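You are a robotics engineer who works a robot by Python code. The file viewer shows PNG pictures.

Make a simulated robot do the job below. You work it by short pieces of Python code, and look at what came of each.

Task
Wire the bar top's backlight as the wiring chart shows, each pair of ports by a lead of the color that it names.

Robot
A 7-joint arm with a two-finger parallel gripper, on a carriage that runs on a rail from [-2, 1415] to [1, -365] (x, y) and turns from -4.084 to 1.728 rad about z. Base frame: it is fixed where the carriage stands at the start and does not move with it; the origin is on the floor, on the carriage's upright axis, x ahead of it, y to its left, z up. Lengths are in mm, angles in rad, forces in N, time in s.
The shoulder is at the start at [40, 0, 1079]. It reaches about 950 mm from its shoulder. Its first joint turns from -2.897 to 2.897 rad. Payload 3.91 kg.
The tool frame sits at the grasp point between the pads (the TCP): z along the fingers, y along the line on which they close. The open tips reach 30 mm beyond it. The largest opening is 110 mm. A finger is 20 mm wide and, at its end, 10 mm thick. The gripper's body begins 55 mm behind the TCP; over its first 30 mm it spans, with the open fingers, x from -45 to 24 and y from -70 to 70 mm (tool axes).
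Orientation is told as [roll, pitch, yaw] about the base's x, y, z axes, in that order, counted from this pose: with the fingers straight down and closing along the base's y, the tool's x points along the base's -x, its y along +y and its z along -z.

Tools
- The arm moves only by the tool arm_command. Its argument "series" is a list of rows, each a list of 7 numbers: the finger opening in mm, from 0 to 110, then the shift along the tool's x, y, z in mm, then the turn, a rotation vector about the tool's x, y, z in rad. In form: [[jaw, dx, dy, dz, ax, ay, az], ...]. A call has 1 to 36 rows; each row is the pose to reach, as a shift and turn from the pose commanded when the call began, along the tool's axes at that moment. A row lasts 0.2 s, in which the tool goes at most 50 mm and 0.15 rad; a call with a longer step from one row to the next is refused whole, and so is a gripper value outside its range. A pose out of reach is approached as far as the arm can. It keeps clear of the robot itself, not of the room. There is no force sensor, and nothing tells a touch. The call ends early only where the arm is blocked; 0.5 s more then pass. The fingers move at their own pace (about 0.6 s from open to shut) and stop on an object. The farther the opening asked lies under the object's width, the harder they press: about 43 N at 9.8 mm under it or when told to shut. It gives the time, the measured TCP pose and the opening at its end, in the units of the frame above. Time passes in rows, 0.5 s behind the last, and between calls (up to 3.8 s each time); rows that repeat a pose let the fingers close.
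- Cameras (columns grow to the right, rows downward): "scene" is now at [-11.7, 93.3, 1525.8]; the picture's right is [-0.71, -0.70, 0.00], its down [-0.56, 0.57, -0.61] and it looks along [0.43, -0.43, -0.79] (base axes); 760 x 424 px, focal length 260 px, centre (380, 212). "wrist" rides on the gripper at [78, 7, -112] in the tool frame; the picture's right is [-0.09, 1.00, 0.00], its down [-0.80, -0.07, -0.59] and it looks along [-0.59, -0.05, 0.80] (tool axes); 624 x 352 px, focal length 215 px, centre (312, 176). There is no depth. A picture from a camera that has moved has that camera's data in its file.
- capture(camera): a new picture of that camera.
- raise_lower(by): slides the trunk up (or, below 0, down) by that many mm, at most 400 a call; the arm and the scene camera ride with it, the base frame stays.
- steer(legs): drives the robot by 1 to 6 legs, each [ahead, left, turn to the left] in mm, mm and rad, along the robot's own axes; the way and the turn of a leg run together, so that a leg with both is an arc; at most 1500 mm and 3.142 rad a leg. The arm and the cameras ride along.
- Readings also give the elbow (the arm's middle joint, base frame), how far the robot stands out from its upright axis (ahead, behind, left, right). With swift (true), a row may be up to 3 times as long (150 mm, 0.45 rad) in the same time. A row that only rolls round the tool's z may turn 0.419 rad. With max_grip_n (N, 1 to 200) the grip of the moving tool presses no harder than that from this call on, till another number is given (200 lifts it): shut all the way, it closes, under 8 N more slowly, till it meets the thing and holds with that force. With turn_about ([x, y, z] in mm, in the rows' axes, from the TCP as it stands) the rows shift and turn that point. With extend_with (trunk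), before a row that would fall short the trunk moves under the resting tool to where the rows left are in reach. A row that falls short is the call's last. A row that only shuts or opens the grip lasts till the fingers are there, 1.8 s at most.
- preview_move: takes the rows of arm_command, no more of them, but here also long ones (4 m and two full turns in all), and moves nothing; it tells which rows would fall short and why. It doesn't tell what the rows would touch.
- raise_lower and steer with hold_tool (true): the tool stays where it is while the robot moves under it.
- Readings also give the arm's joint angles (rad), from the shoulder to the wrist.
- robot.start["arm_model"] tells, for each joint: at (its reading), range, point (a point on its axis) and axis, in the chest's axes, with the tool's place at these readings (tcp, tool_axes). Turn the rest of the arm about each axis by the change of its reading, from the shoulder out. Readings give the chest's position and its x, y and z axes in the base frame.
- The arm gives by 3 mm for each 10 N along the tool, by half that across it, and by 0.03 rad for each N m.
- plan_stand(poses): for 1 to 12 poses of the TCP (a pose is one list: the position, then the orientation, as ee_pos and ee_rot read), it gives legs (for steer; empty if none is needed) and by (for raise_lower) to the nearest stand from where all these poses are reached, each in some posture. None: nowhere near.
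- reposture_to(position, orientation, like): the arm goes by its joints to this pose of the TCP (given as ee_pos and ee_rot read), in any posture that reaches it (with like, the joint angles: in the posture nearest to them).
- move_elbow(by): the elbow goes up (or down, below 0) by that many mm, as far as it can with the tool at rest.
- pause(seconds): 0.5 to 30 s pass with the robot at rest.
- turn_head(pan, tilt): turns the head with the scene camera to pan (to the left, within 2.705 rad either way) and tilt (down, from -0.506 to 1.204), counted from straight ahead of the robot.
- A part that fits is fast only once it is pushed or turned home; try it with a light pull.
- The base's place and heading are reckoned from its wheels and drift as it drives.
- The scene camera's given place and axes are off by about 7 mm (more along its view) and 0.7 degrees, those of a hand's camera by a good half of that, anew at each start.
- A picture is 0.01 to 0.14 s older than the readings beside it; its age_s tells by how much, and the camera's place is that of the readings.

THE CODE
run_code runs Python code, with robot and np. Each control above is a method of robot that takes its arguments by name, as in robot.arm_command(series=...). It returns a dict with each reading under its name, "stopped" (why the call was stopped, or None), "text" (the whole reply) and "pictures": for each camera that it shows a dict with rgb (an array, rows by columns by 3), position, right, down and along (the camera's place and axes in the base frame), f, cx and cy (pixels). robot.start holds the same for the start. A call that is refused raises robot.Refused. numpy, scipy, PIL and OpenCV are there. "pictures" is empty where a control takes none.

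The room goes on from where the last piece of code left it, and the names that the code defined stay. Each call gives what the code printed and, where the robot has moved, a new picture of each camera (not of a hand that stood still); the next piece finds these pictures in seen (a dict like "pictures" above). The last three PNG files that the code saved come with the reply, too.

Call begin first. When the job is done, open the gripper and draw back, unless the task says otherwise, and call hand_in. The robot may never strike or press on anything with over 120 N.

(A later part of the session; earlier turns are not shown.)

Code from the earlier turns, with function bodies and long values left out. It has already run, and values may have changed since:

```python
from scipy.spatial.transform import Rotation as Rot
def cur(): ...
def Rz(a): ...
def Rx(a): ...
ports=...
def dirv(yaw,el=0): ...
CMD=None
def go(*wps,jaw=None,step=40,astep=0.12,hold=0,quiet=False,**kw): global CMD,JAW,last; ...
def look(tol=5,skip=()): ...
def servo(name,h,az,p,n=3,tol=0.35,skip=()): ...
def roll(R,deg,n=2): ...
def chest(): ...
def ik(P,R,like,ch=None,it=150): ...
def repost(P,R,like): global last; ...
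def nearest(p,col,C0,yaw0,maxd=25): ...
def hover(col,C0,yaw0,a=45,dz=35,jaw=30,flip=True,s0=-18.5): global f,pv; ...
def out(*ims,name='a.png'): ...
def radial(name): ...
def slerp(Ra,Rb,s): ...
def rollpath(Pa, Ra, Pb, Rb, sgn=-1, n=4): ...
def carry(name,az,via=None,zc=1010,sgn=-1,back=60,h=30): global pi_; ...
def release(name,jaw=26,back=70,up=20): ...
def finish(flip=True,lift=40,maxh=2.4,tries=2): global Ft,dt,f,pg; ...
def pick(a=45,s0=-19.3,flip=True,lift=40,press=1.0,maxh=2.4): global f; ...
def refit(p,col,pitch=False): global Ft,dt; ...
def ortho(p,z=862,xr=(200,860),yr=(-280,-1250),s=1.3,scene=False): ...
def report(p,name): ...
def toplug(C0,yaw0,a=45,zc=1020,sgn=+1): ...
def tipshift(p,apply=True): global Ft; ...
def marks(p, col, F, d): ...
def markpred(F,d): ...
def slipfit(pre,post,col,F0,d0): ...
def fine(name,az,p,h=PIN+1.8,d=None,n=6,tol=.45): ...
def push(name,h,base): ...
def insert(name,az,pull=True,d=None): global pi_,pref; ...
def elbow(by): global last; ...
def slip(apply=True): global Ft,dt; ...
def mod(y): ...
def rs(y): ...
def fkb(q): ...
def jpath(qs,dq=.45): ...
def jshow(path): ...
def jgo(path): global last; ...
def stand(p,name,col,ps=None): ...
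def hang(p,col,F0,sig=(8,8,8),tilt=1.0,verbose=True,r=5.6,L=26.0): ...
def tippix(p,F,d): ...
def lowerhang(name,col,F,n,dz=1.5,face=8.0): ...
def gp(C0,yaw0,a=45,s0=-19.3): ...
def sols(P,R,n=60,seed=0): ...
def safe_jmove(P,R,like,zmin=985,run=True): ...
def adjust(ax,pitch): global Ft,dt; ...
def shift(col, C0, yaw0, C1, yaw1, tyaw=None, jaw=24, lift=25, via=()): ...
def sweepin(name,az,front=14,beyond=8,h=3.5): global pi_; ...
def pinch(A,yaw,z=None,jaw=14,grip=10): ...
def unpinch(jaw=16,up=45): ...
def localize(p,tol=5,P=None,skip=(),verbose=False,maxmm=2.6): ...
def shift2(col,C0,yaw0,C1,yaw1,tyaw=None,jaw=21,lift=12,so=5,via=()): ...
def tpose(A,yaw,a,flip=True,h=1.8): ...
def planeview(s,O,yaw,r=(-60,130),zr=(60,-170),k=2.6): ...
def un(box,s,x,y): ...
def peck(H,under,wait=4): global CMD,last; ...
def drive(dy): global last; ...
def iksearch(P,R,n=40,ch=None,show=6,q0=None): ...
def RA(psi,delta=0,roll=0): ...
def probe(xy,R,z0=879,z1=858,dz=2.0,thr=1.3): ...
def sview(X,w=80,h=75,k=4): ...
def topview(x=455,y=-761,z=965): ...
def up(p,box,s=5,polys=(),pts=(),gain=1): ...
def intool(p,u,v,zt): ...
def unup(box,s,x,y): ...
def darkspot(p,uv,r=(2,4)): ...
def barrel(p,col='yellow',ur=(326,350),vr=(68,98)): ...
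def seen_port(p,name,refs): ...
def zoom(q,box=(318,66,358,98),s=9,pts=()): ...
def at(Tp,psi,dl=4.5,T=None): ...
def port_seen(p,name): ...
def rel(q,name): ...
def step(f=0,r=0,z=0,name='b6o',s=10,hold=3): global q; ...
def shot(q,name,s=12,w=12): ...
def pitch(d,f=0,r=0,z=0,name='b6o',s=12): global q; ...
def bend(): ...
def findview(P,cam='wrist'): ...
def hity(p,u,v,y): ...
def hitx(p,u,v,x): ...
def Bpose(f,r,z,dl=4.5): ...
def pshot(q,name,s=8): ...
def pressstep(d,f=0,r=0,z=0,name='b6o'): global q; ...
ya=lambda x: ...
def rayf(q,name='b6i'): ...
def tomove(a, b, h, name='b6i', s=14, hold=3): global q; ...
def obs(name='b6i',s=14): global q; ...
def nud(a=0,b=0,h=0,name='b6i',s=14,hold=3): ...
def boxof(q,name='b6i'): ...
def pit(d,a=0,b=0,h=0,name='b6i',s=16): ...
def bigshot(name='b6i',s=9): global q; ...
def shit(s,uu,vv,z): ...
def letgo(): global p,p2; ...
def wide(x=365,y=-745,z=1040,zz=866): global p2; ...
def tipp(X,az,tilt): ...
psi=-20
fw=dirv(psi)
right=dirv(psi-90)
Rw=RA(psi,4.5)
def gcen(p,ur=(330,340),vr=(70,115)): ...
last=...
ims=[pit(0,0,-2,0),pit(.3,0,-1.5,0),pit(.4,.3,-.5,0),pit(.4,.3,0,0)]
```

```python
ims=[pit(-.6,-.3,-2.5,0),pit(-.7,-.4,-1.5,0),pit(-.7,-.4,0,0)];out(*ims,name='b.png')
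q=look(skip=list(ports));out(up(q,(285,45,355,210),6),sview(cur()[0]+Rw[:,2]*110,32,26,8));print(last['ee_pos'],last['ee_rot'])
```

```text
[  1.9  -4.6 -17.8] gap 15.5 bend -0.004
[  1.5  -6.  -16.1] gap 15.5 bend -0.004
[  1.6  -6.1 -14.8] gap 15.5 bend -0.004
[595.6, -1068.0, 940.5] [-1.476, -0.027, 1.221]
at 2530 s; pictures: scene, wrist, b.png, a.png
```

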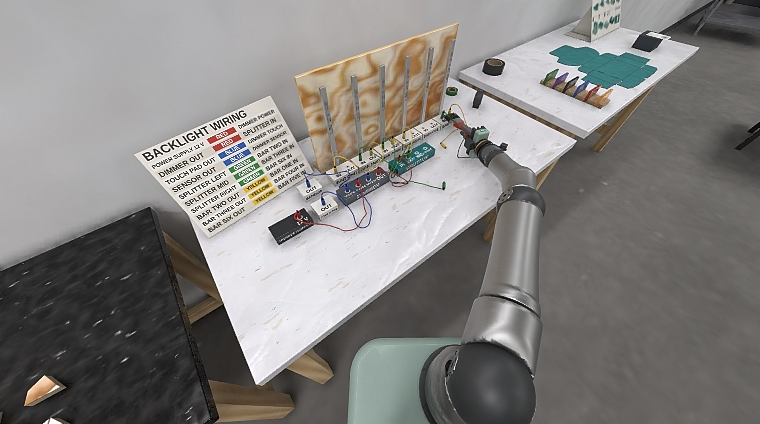

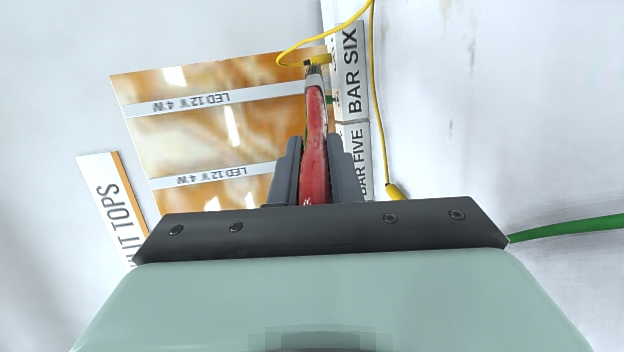

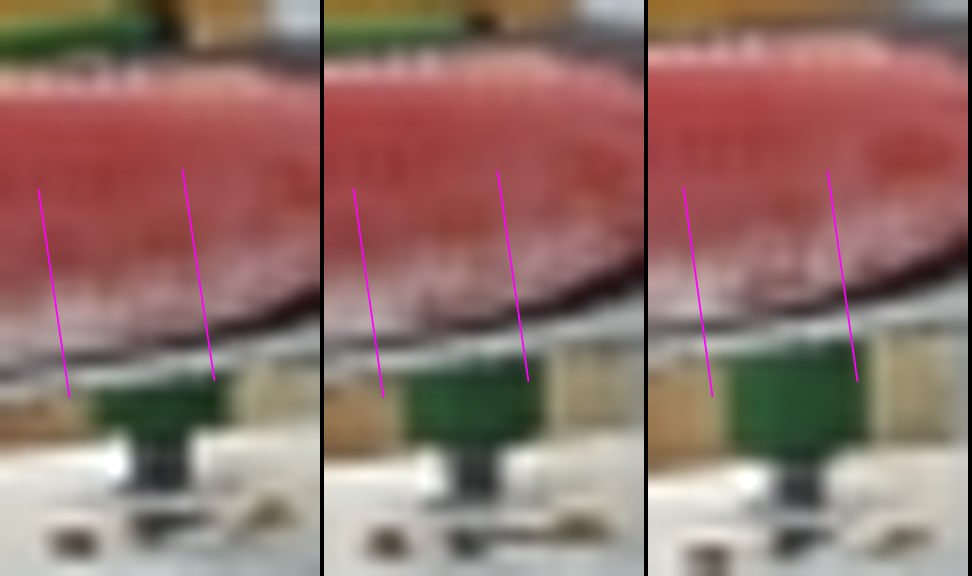

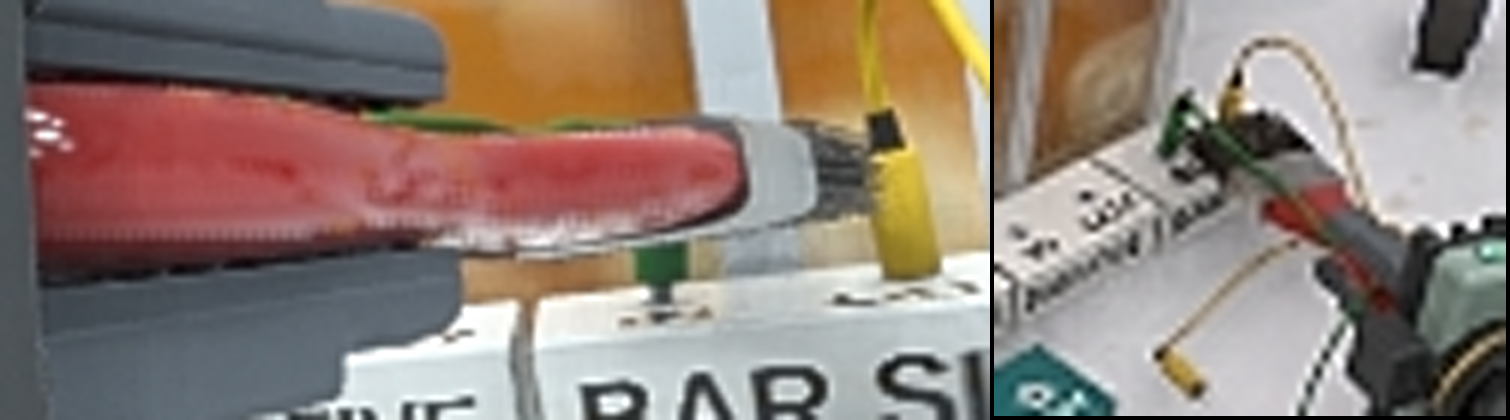

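```python
Cp=np.array([-3,-9,12.]);X6=port_seen(q,'b6i');PV=X6+[0,0,39.6]+right*3
def Lnow(): Pm,Rm=cur();return np.linalg.norm(Pm+Rm@Cp-PV)
L0=Lnow();Pm,Rm=cur();print(L0,np.degrees(np.arcsin(-Rm[2,2])),CMD[0]-Pm)
def keep(dp,r,z,slack,f=None):
    Pm,Rm=cur();dR=Rot.from_rotvec(-right*np.radians(dp)).as_matrix()
    P1=Pm+right*r+[0,0,z];C1=P1+dR@Rm@Cp;d=PV-C1
    if f is None: f=d@fw-np.sqrt((L0-slack)**2-(d@right)**2-d[2]**2)
    go((CMD[0]+right*r+[0,0,z]+fw*f,dR@CMD[1]),step=2,astep=.015,hold=2,quiet=True)
    im=bigshot(s=9);Pm,Rm=cur();E=Pm+Rm@np.array([-19,0,176.5])-X6
    print('f',round(f,1),'slack',round(L0-Lnow(),1),'left corner',np.round([E@fw,E@right,E[2]],1),'gap',last['finger_gap'],'bend',round(bend(),3));return im
ims=[bigshot()]+[keep(2.4,0,4,s_) for s_ in (.5,.8,1,1)];out(*ims)
```

```text
169.9679400367062 5.4294438549094854 [ 0.53809719 -0.02657646  1.5860124 ]
f 0.4 slack 2.3 left corner [-4.7 -3.6 25.8] gap 15.5 bend -0.003
f -1.4 slack 0.9 left corner [-7.1 -2.  21. ] gap 15.5 bend -0.0
f 0.2 slack 0.6 left corner [-8.9 -2.9 17.6] gap 15.5 bend -0.002
f 0.7 slack 1.0 left corner [-9.7 -2.8 15.3] gap 15.5 bend 0.001
at 2538 s; pictures: scene, wrist, a.png
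```

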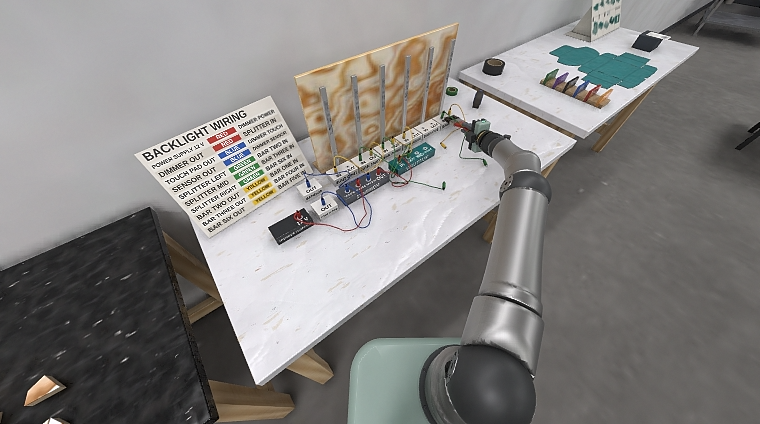

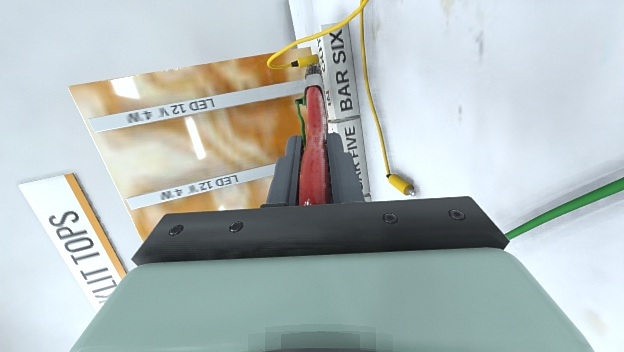

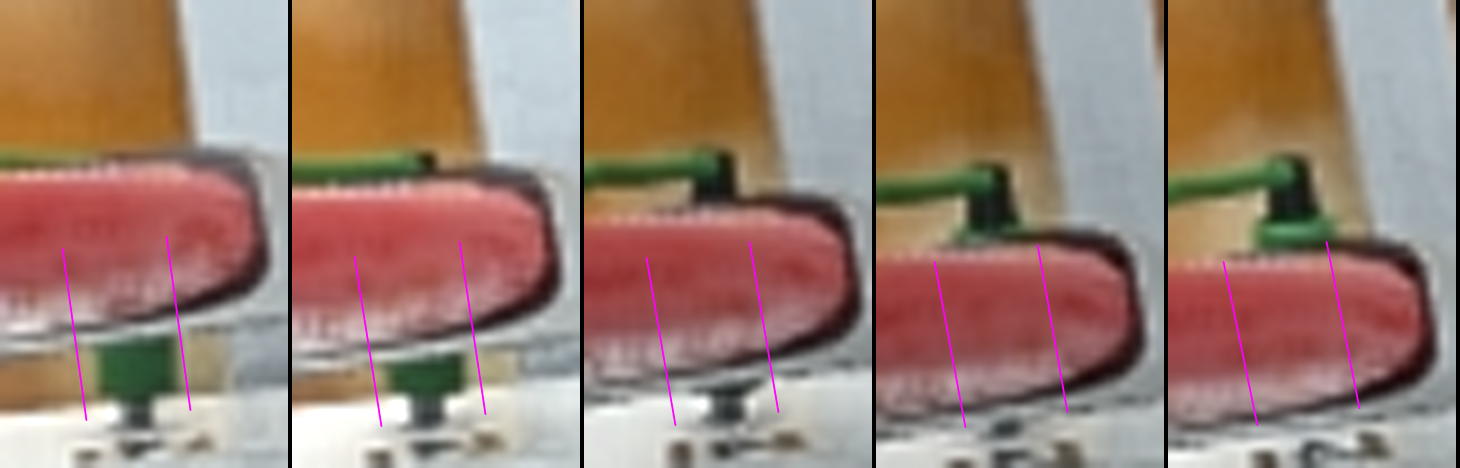

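```python
ims=[keep(0,5,0.5,s_) for s_ in (1.5,2,2.5)];out(*ims,sview(cur()[0]+CMD[1][:,2]*130,26,22,10))
```

```text
f 0.9 slack 1.5 left corner [-9.1  1.4 15.1] gap 15.6 bend -0.006
f 1.1 slack 2.1 left corner [-7.8  7.9 15.1] gap 15.6 bend -0.006
f 1.2 slack 2.6 left corner [-6.3 13.  16.9] gap 15.5 bend -0.006
at 2544 s; pictures: scene, wrist, a.png
```

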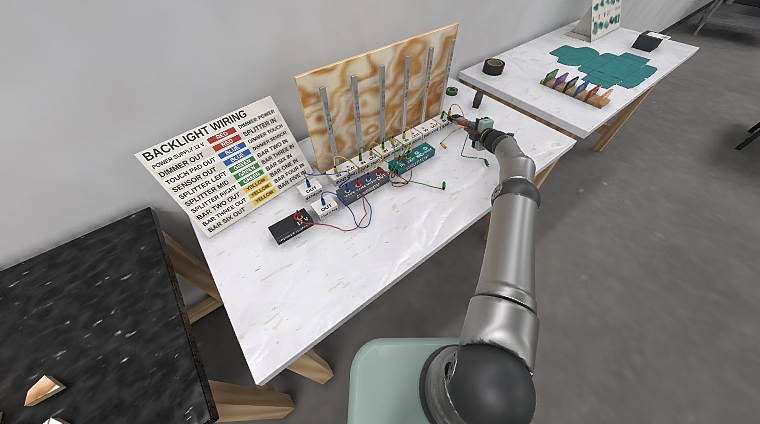

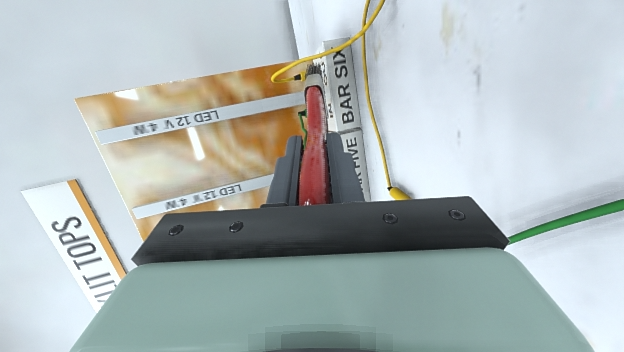

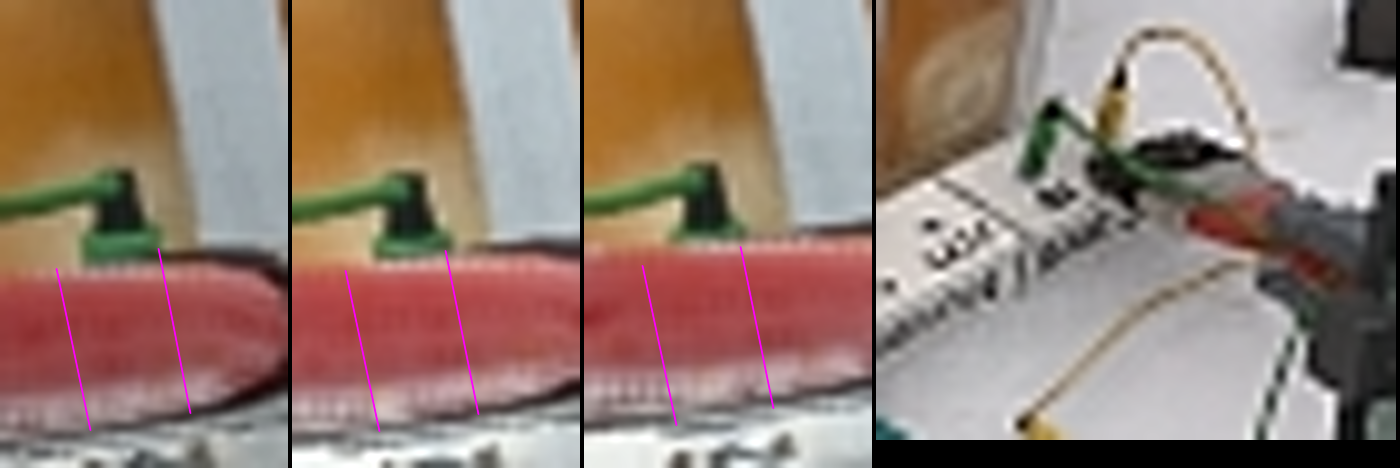

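```python
ims=[keep(0,0,0,0,f=5),keep(0,0,0,0,f=5),keep(-4,0,2,0,f=-.5),keep(-4.5,0,4,0,f=1)];out(*ims);out(sview(cur()[0]+CMD[1][:,2]*130,26,22,12),name='b.png');print(last['joint angles'])
```

```text
f 5 slack 6.6 left corner [-2.  13.9 16.7] gap 15.5 bend -0.006
f 5 slack 12.8 left corner [ 3.7 11.7 15.7] gap 15.5 bend -0.006
f -0.5 slack 9.7 left corner [ 4.7 13.4 29.6] gap 15.5 bend -0.002
f 1 slack 9.3 left corner [ 8.  13.2 48. ] gap 15.5 bend -0.005
[0.414, 1.623, 0.314, 0.3, -1.637, -0.641, -0.379]
at 2555 s; pictures: scene, wrist, a.png, b.png
```

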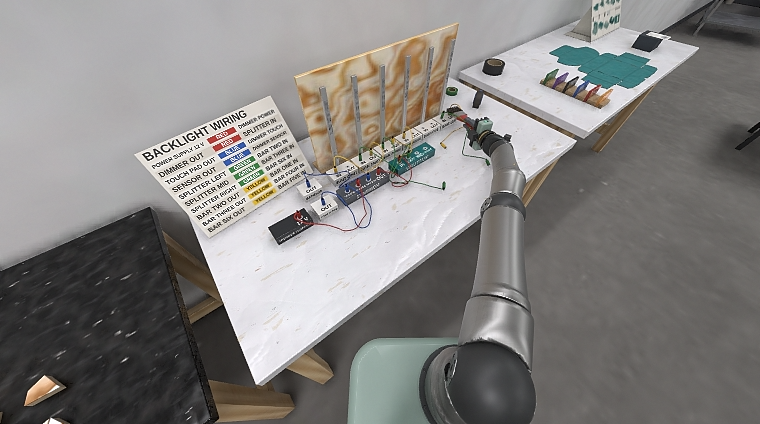

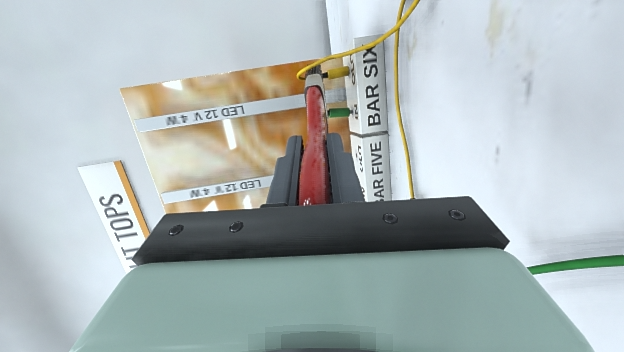

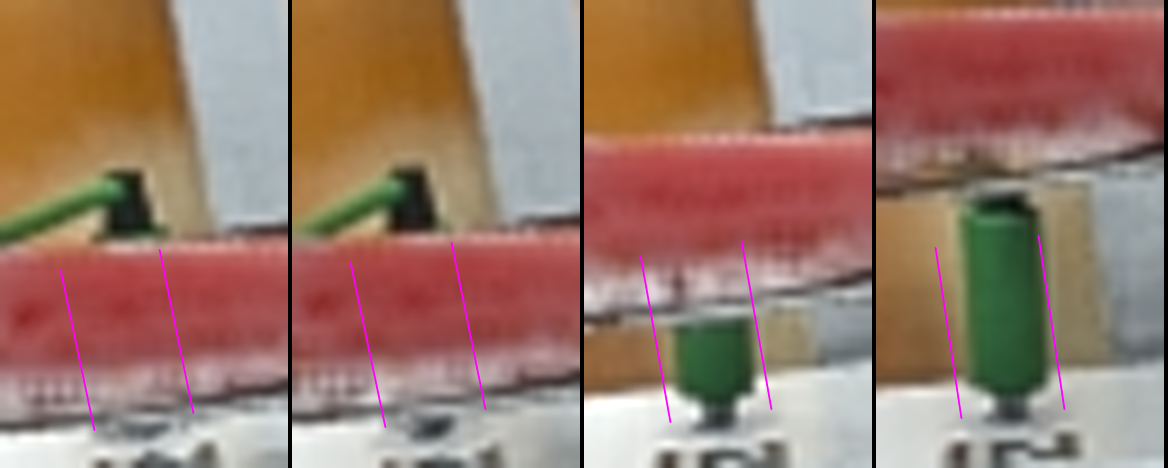

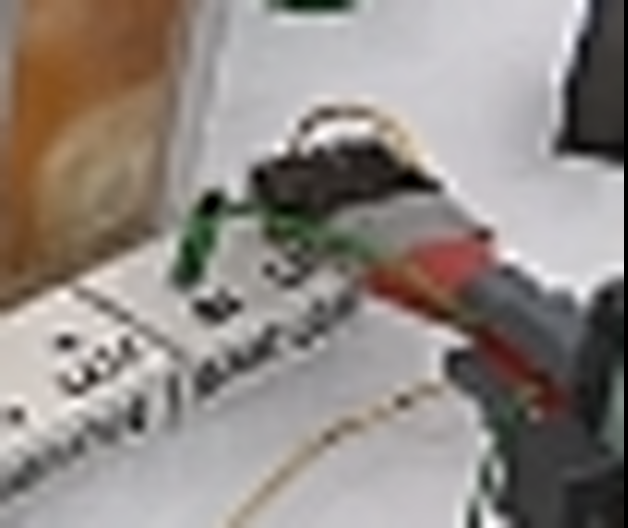

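```python
Ec=np.array([-19,0,176.5])
def mv(f=0,r=0,z=0,dyaw=0,dp=0,s=9,piv=Ec):
    global fw,right,psi
    P0,R0_=CMD;E=P0+R0_@piv;R1=Rz(dyaw)@Rot.from_rotvec(-right*np.radians(dp)).as_matrix()@R0_
    P1=E+fw*f+right*r+[0,0,z]-R1@piv;psi+=dyaw;fw=dirv(psi);right=dirv(psi-90)
    go((P1,R1),step=2.5,astep=.015,hold=2,quiet=True)
    im=bigshot(s=s);Pm,Rm=cur();E=Pm+Rm@Ec-X6
    print('slack',round(L0-Lnow(),1),'left corner',np.round([E@fw,E@right,E[2]],1),'gap',last['finger_gap'],'bend',round(bend(),3),'q4,q6',last['joint angles'][3],last['joint angles'][5]);return im
ims=[mv(5,-1,0,-2),mv(5,-1,0,-2),mv(5,-1,0,-1.5),mv(4,-1,0,-1)];out(*ims);out(sview(cur()[0]+CMD[1][:,2]*130,26,22,12),name='b.png')
```

```text
slack 15.7 left corner [14.5 12.5 47.4] gap 15.5 bend -0.002 q4,q6 0.424 -0.585
slack 19.4 left corner [18.   8.8 47.7] gap 15.5 bend -0.001 q4,q6 0.506 -0.536
slack 25.3 left corner [24.   8.2 47.4] gap 15.5 bend -0.003 q4,q6 0.559 -0.489
slack 28.1 left corner [26.9  6.9 48.1] gap 15.5 bend -0.001 q4,q6 0.579 -0.449
at 2563 s; pictures: scene, wrist, a.png, b.png
```

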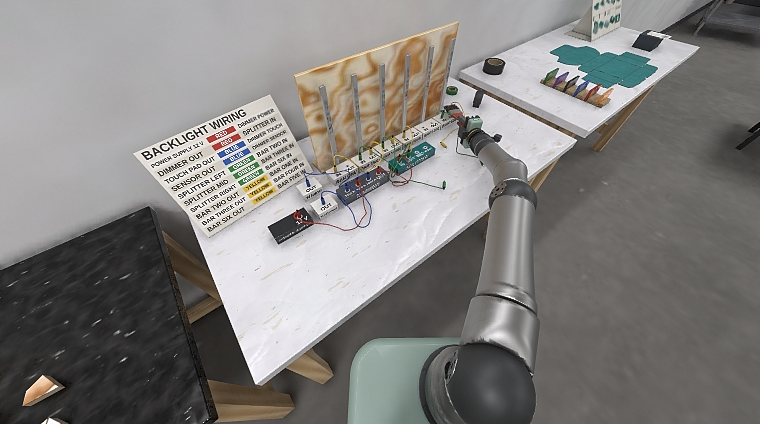

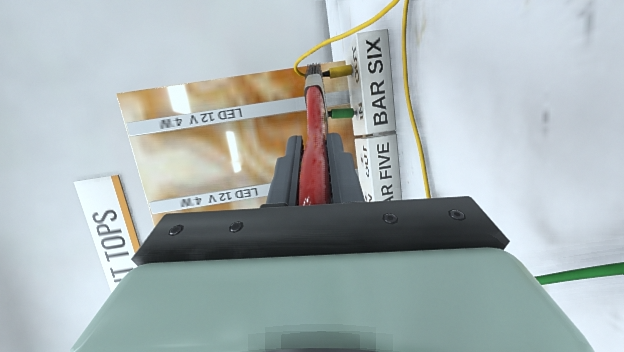

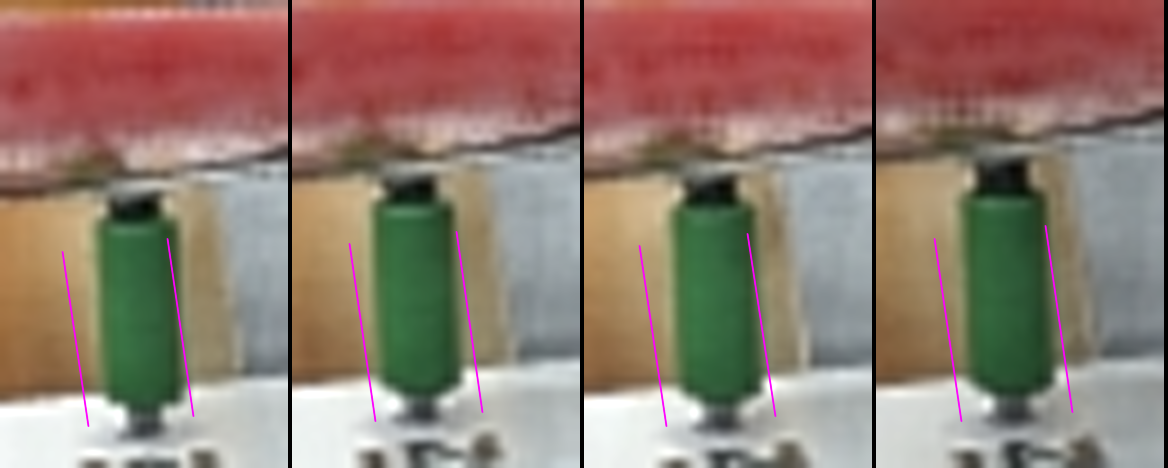

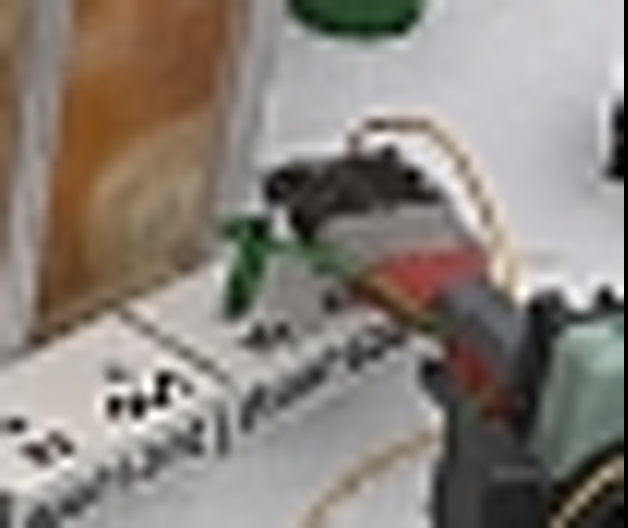

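```python
ims=[mv(-1.5,-6,3),mv(0,-6,0),mv(0,-6,0),mv(0,-6,0)];out(*ims);out(sview(cur()[0]+CMD[1][:,2]*130,26,22,12),name='b.png')
```

```text
slack 26.9 left corner [25.9  1.7 51.5] gap 15.5 bend -0.001 q4,q6 0.641 -0.44
slack 27.6 left corner [26.  -4.5 51.3] gap 15.5 bend -0.001 q4,q6 0.674 -0.435
slack 28.7 left corner [ 26.9 -11.1  50.9] gap 15.5 bend -0.001 q4,q6 0.696 -0.429
slack 28.4 left corner [ 26.9 -16.6  52.3] gap 15.5 bend -0.001 q4,q6 0.723 -0.426
at 2573 s; pictures: scene, wrist, a.png, b.png
```

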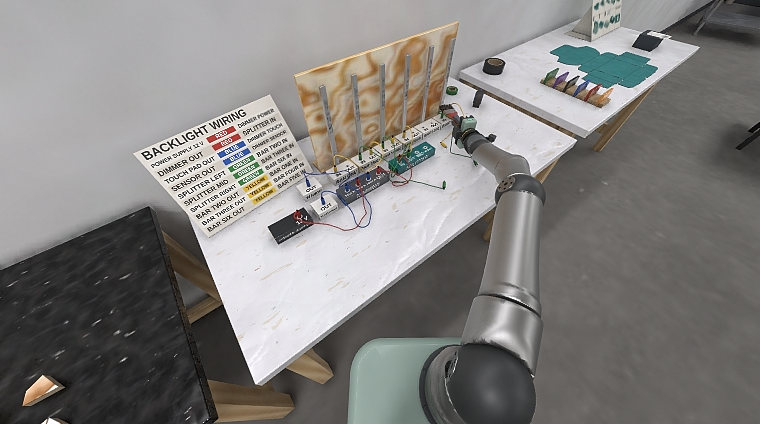

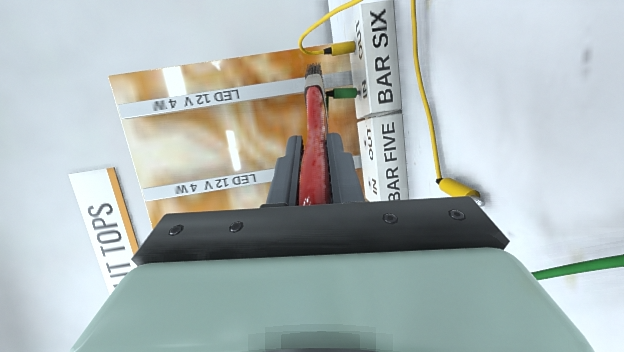

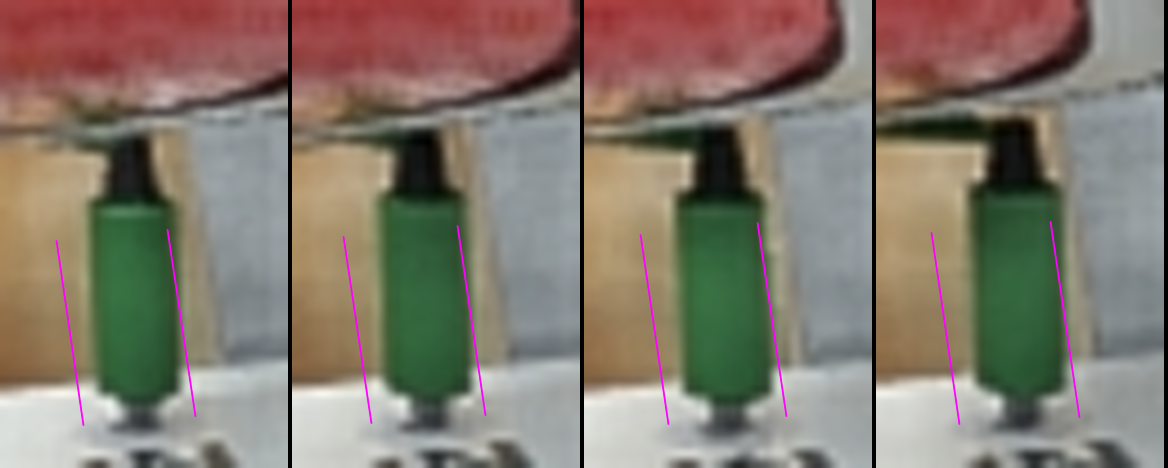

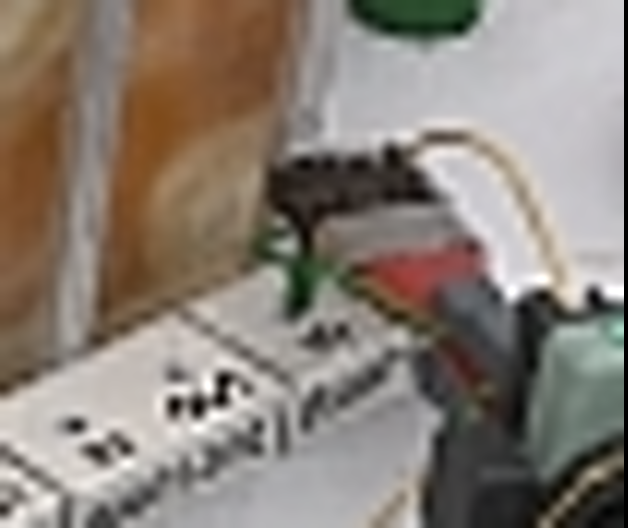

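```python
ims=[mv(-1,-1,-4),mv(0,0,-3),mv(0,0,-2.5),mv(0,-1.5,-2)];out(*ims);print(last['ee_pos'])
```

```text
slack 28.1 left corner [ 25.5 -18.   48. ] gap 15.5 bend 0.0 q4,q6 0.728 -0.431
slack 27.3 left corner [ 24.4 -19.9  47.1] gap 15.5 bend 0.009 q4,q6 0.73 -0.442
slack 28.4 left corner [ 25.3 -17.8  46.3] gap 15.5 bend 0.013 q4,q6 0.719 -0.449
slack 30.4 left corner [ 26.9 -19.4  44. ] gap 15.5 bend 0.01 q4,q6 0.719 -0.445
[639.9, -1046.3, 958.8]
at 2581 s; pictures: scene, wrist, a.png
```

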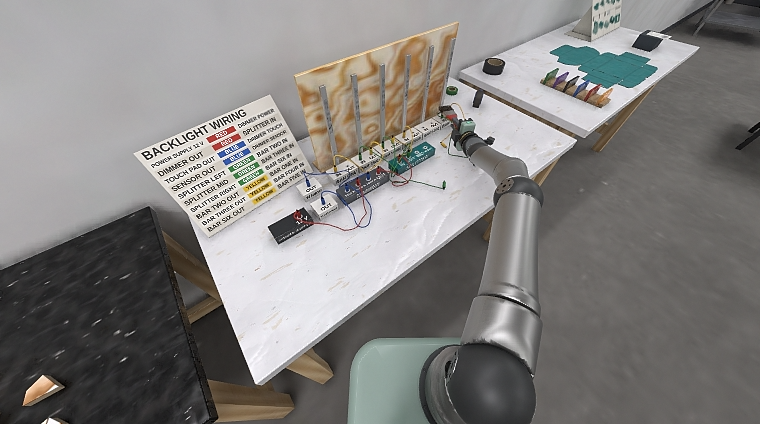

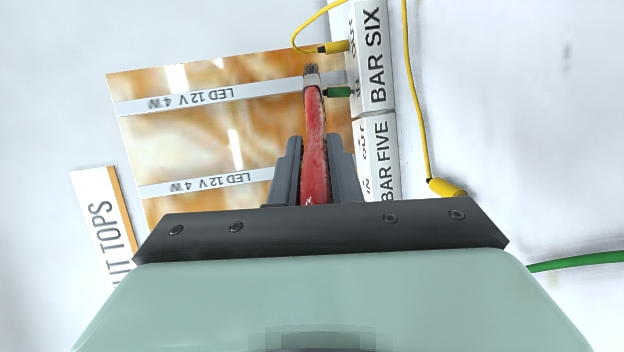

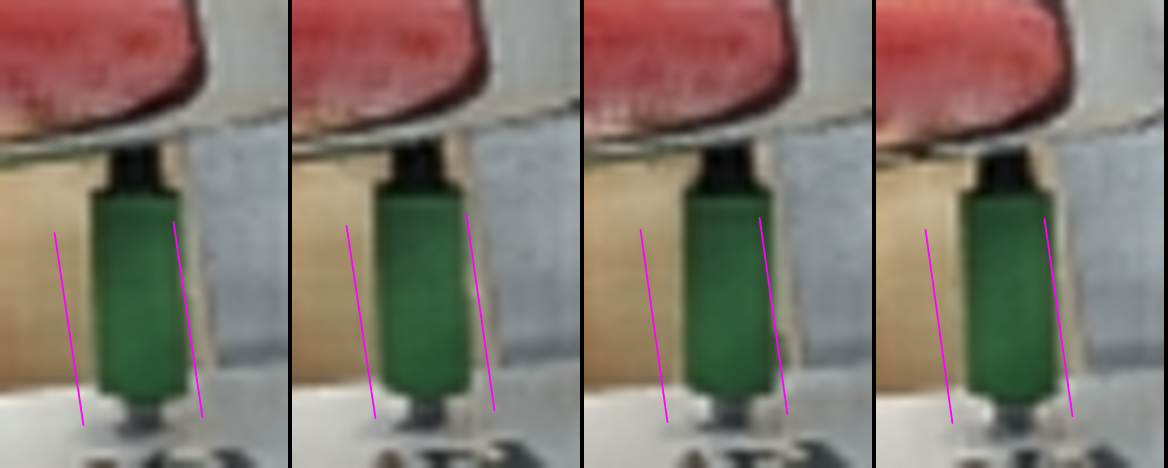

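```python
LIM=[20,.16]
TC=np.zeros(3)
ims=[mv(0,-2.5,-.5),mv(0,-2,-.5),mv(.3,0,-1.5,dp=.8,piv=TC),mv(.3,0,-1.5,dp=.8,piv=TC)];out(*ims);print(last['ee_pos'])
```

```text
slack 28.7 left corner [ 25.5 -21.1  45.5] gap 15.4 bend 0.017 q4,q6 0.735 -0.45
slack 28.2 left corner [ 24.5 -24.4  41.7] gap 15.6 bend 0.011 q4,q6 0.745 -0.45
slack 29.8 left corner [ 26.  -23.9  41.7] gap 15.7 bend 0.018 q4,q6 0.733 -0.44
slack 30.2 left corner [ 26.2 -23.5  40.4] gap 15.9 bend 0.027 q4,q6 0.726 -0.436
[641.0, -1043.1, 957.1]
at 2586 s; pictures: scene, wrist, a.png
```

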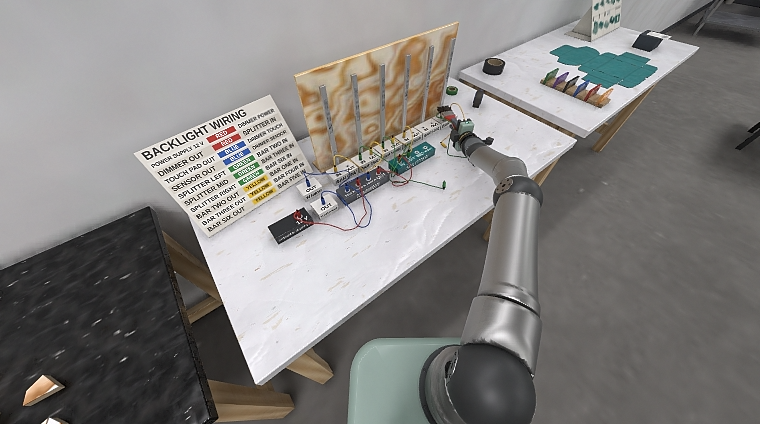

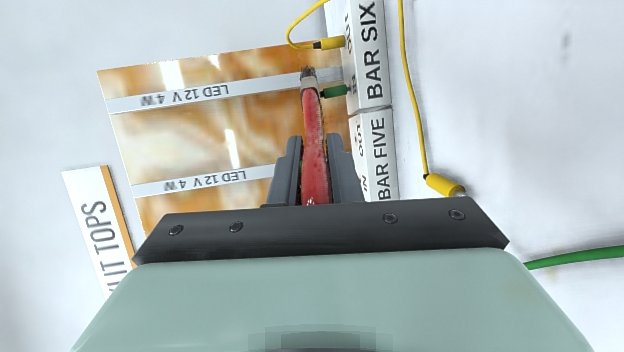

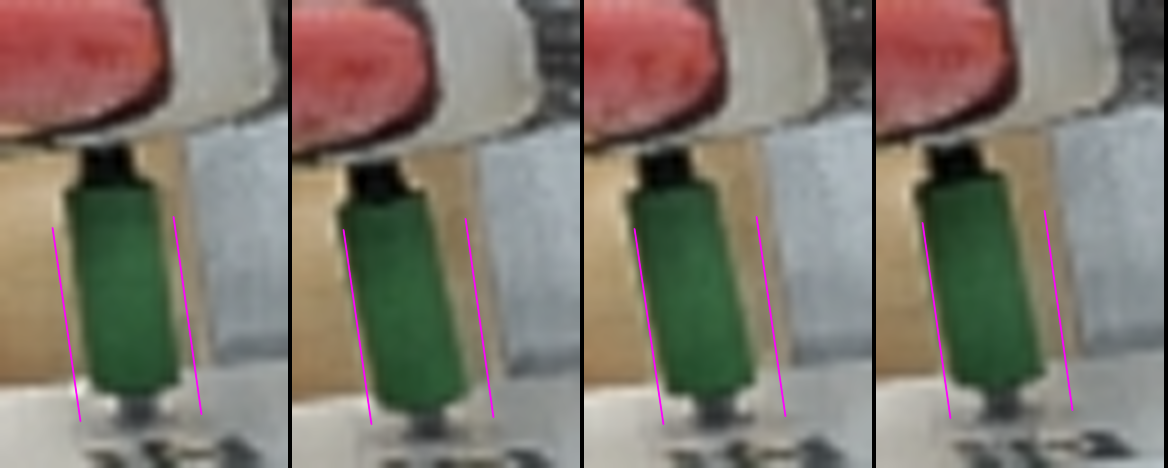

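```python
ims=[mv(0,2,-1,dp=.3,piv=TC),mv(0,.3,-1.5,dp=.8,piv=TC),mv(0,0,-1.5,dp=.8,piv=TC),mv(0,0,-1.2,dp=.7,piv=TC)];out(*ims);print(last['ee_pos'])
```

```text
slack 30.8 left corner [ 26.3 -23.1  38.2] gap 15.9 bend 0.024 q4,q6 0.714 -0.431
slack 31.3 left corner [ 25.9 -21.6  33.7] gap 16.6 bend 0.031 q4,q6 0.709 -0.428
slack 32.2 left corner [ 26.5 -22.9  31.7] gap 16.5 bend 0.038 q4,q6 0.707 -0.421
slack 32.4 left corner [ 26.5 -22.7  30.5] gap 16.5 bend 0.043 q4,q6 0.712 -0.414
[641.4, -1044.5, 952.5]
at 2592 s; pictures: scene, wrist, a.png
```

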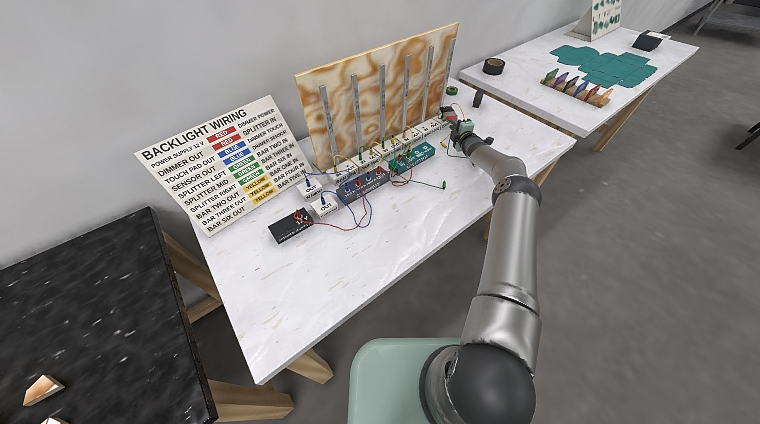

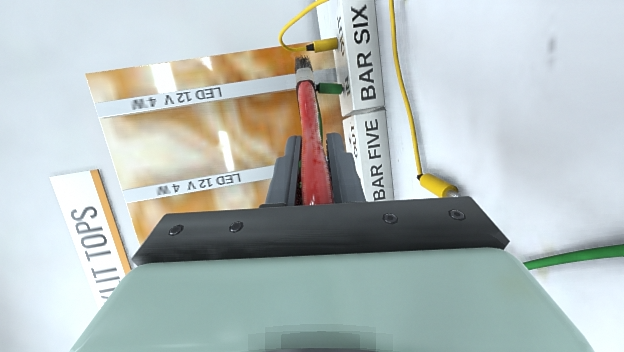

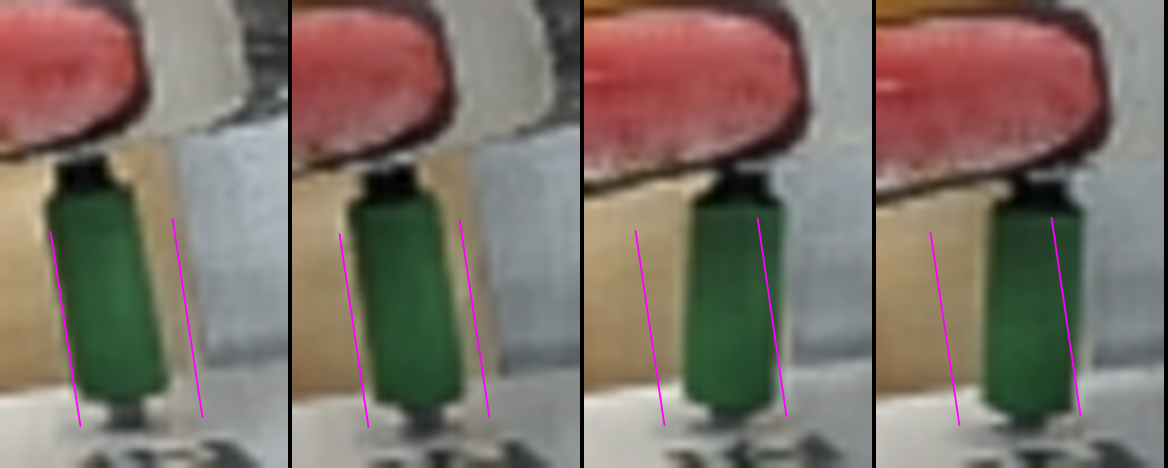

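```python
ims=[mv(0,-3,0),mv(0,-3,0),mv(0,-2,0)];out(*ims);print(last['ee_pos'])
```

```text
slack 30.7 left corner [ 24.9 -24.2  30. ] gap 16.4 bend 0.042 q4,q6 0.726 -0.412
slack 31.0 left corner [ 25.6 -29.3  29.8] gap 16.4 bend 0.041 q4,q6 0.737 -0.41
slack 31.4 left corner [ 26.2 -29.1  30.2] gap 16.4 bend 0.04 q4,q6 0.745 -0.407
[644.2, -1038.2, 952.7]
at 2594 s; pictures: scene, wrist, a.png
```

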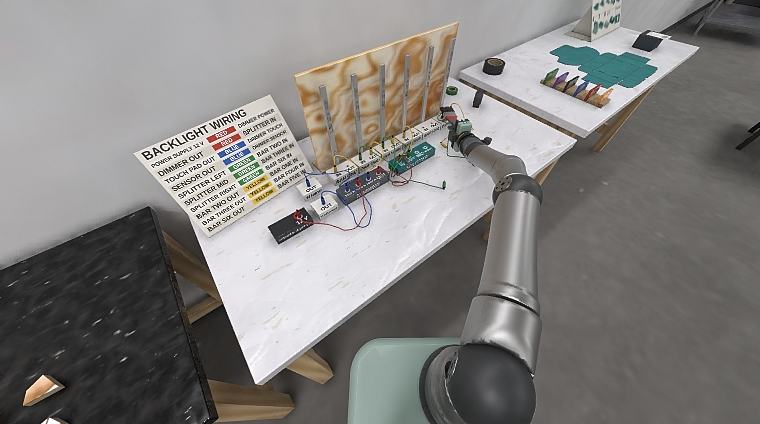

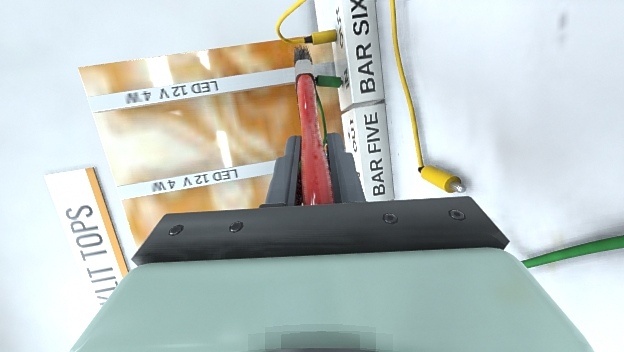

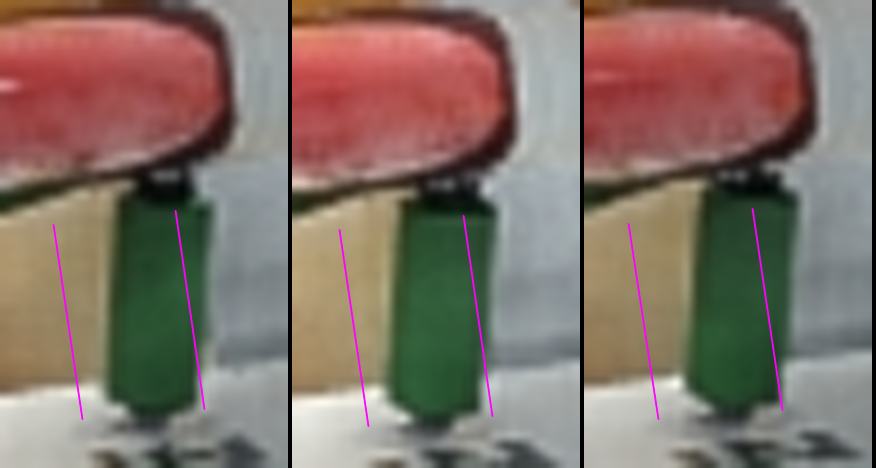

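```python
ims=[mv(-.5,0,1.5,dp=-1.2,piv=TC),mv(-.5,-1,1.5,dp=-1.2,piv=TC),mv(0,-3,0),mv(0,-3,0)];out(*ims);print(last['ee_pos'])
```

```text
slack 30.9 left corner [ 25.9 -31.   31.1] gap 16.4 bend 0.029 q4,q6 0.749 -0.421
slack 30.0 left corner [ 25.5 -31.7  33.8] gap 15.8 bend 0.018 q4,q6 0.757 -0.431
slack 29.2 left corner [ 25.3 -34.5  34.9] gap 15.8 bend 0.022 q4,q6 0.77 -0.438
slack 28.8 left corner [ 25.3 -37.7  34.9] gap 15.3 bend 0.023 q4,q6 0.766 -0.426
[646.4, -1030.8, 953.0]
at 2599 s; pictures: scene, wrist, a.png
```

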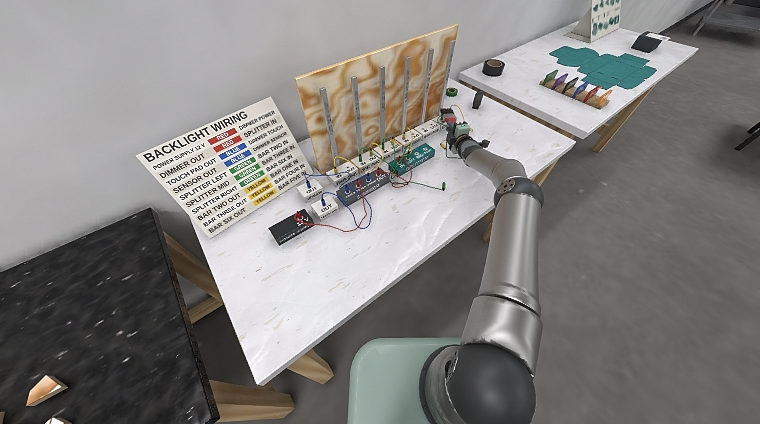

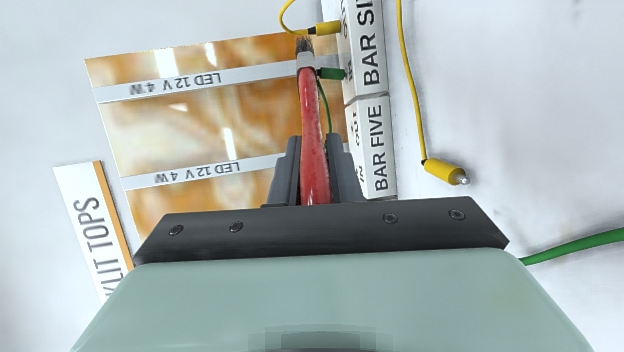

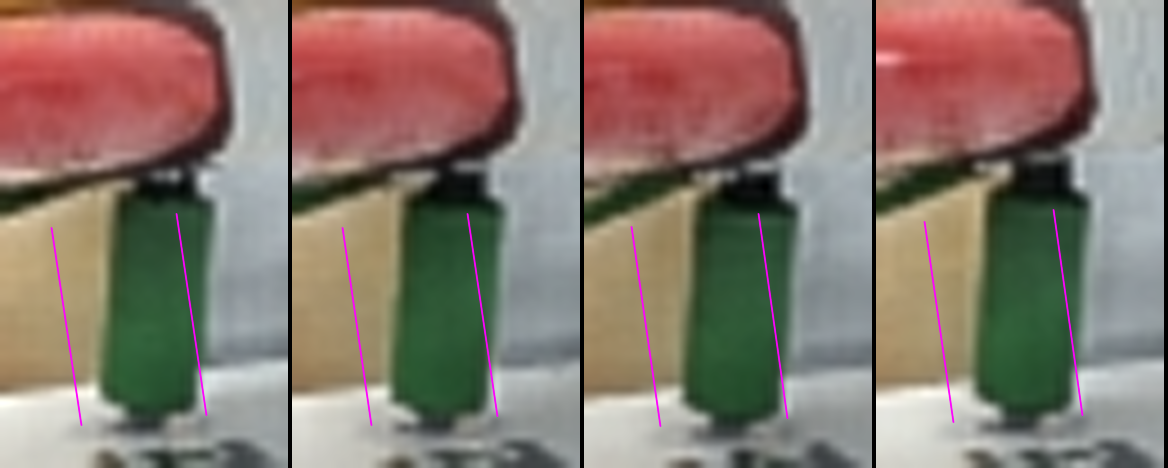

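```python
ims=[mv(-.5,0,2,dp=-1.2,piv=TC),mv(-.5,0,2,dp=-1.5,piv=TC),mv(0,0,3,dp=-1.5,piv=TC)];out(*ims,name='b.png')
out(up(q,(280,20,360,210),5),sview(cur()[0]+CMD[1][:,2]*80,34,30,10));print(last['ee_pos'])
```

```text
slack 26.9 left corner [ 23.8 -38.6  35.9] gap 15.3 bend 0.009 q4,q6 0.778 -0.435
slack 25.4 left corner [ 23.1 -38.2  41.9] gap 14.7 bend 0.003 q4,q6 0.785 -0.457
slack 27.2 left corner [ 25.7 -36.5  46.8] gap 14.5 bend -0.004 q4,q6 0.787 -0.471
[646.0, -1030.5, 956.6]
at 2604 s; pictures: scene, wrist, b.png, a.png
```

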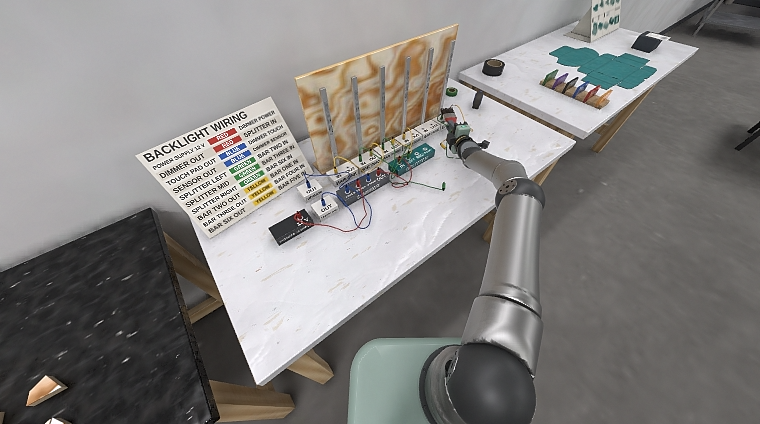

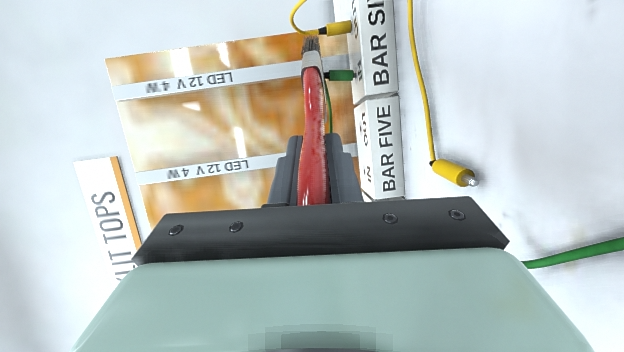

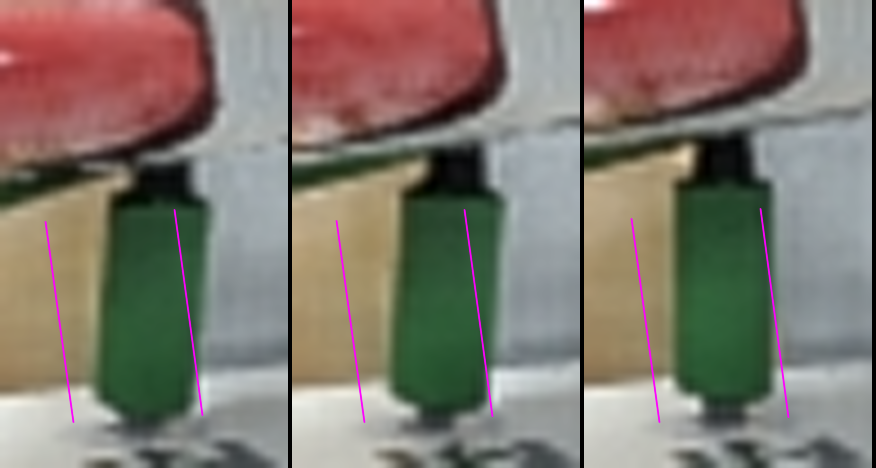

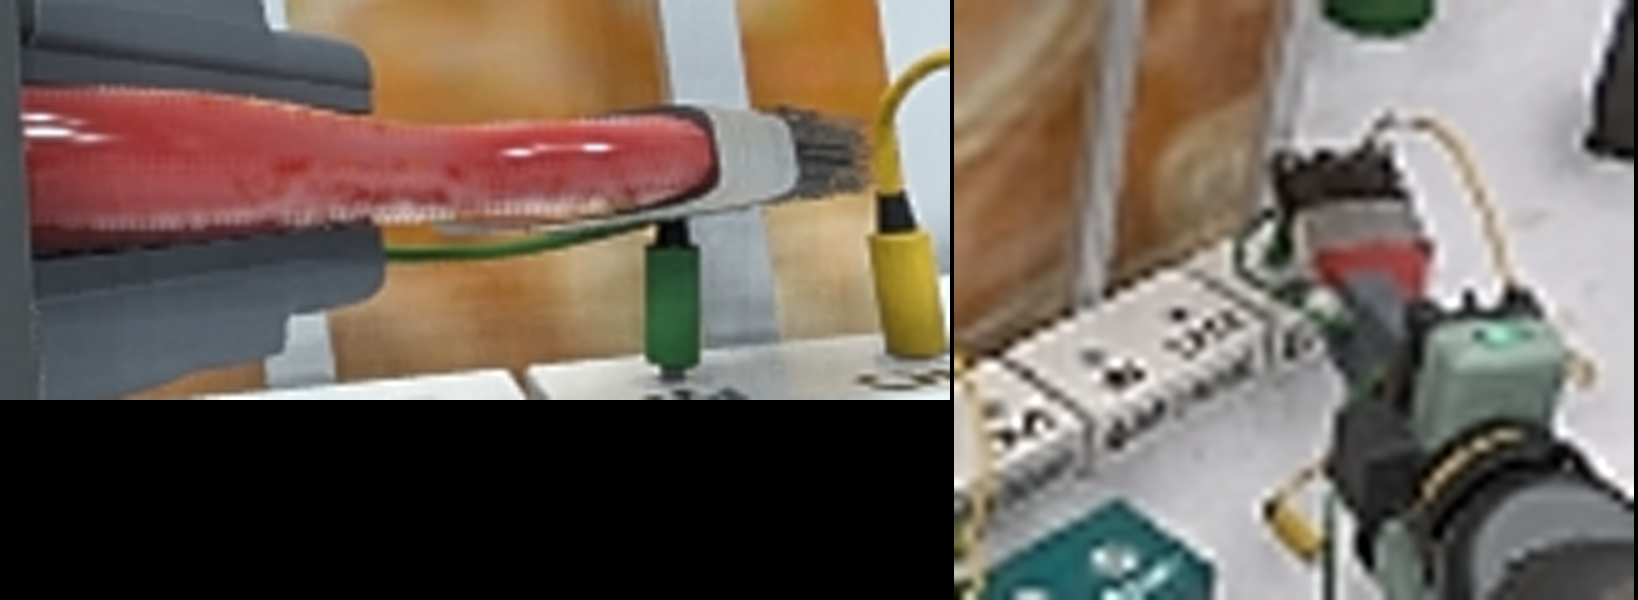

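```python
Ec=np.array([33,5,146.])
ims=[mv(0,0,-1,dp=2,piv=Ec),mv(0,0,-2),mv(0,-2.5,-1),mv(0,-2.5,0)];out(*ims);print(last['ee_pos'])
```

```text
slack 25.9 left corner [-6.4 14.7 42.9] gap 14.5 bend 0.006 q4,q6 0.801 -0.443
slack 27.0 left corner [-5.2 14.  42.6] gap 14.5 bend 0.008 q4,q6 0.791 -0.443
slack 26.3 left corner [-5.7 12.1 42.3] gap 14.4 bend 0.016 q4,q6 0.798 -0.454
slack 26.0 left corner [-5.3  9.7 43. ] gap 14.4 bend 0.012 q4,q6 0.801 -0.452
[648.8, -1025.6, 959.7]
at 2608 s; pictures: scene, wrist, a.png
```

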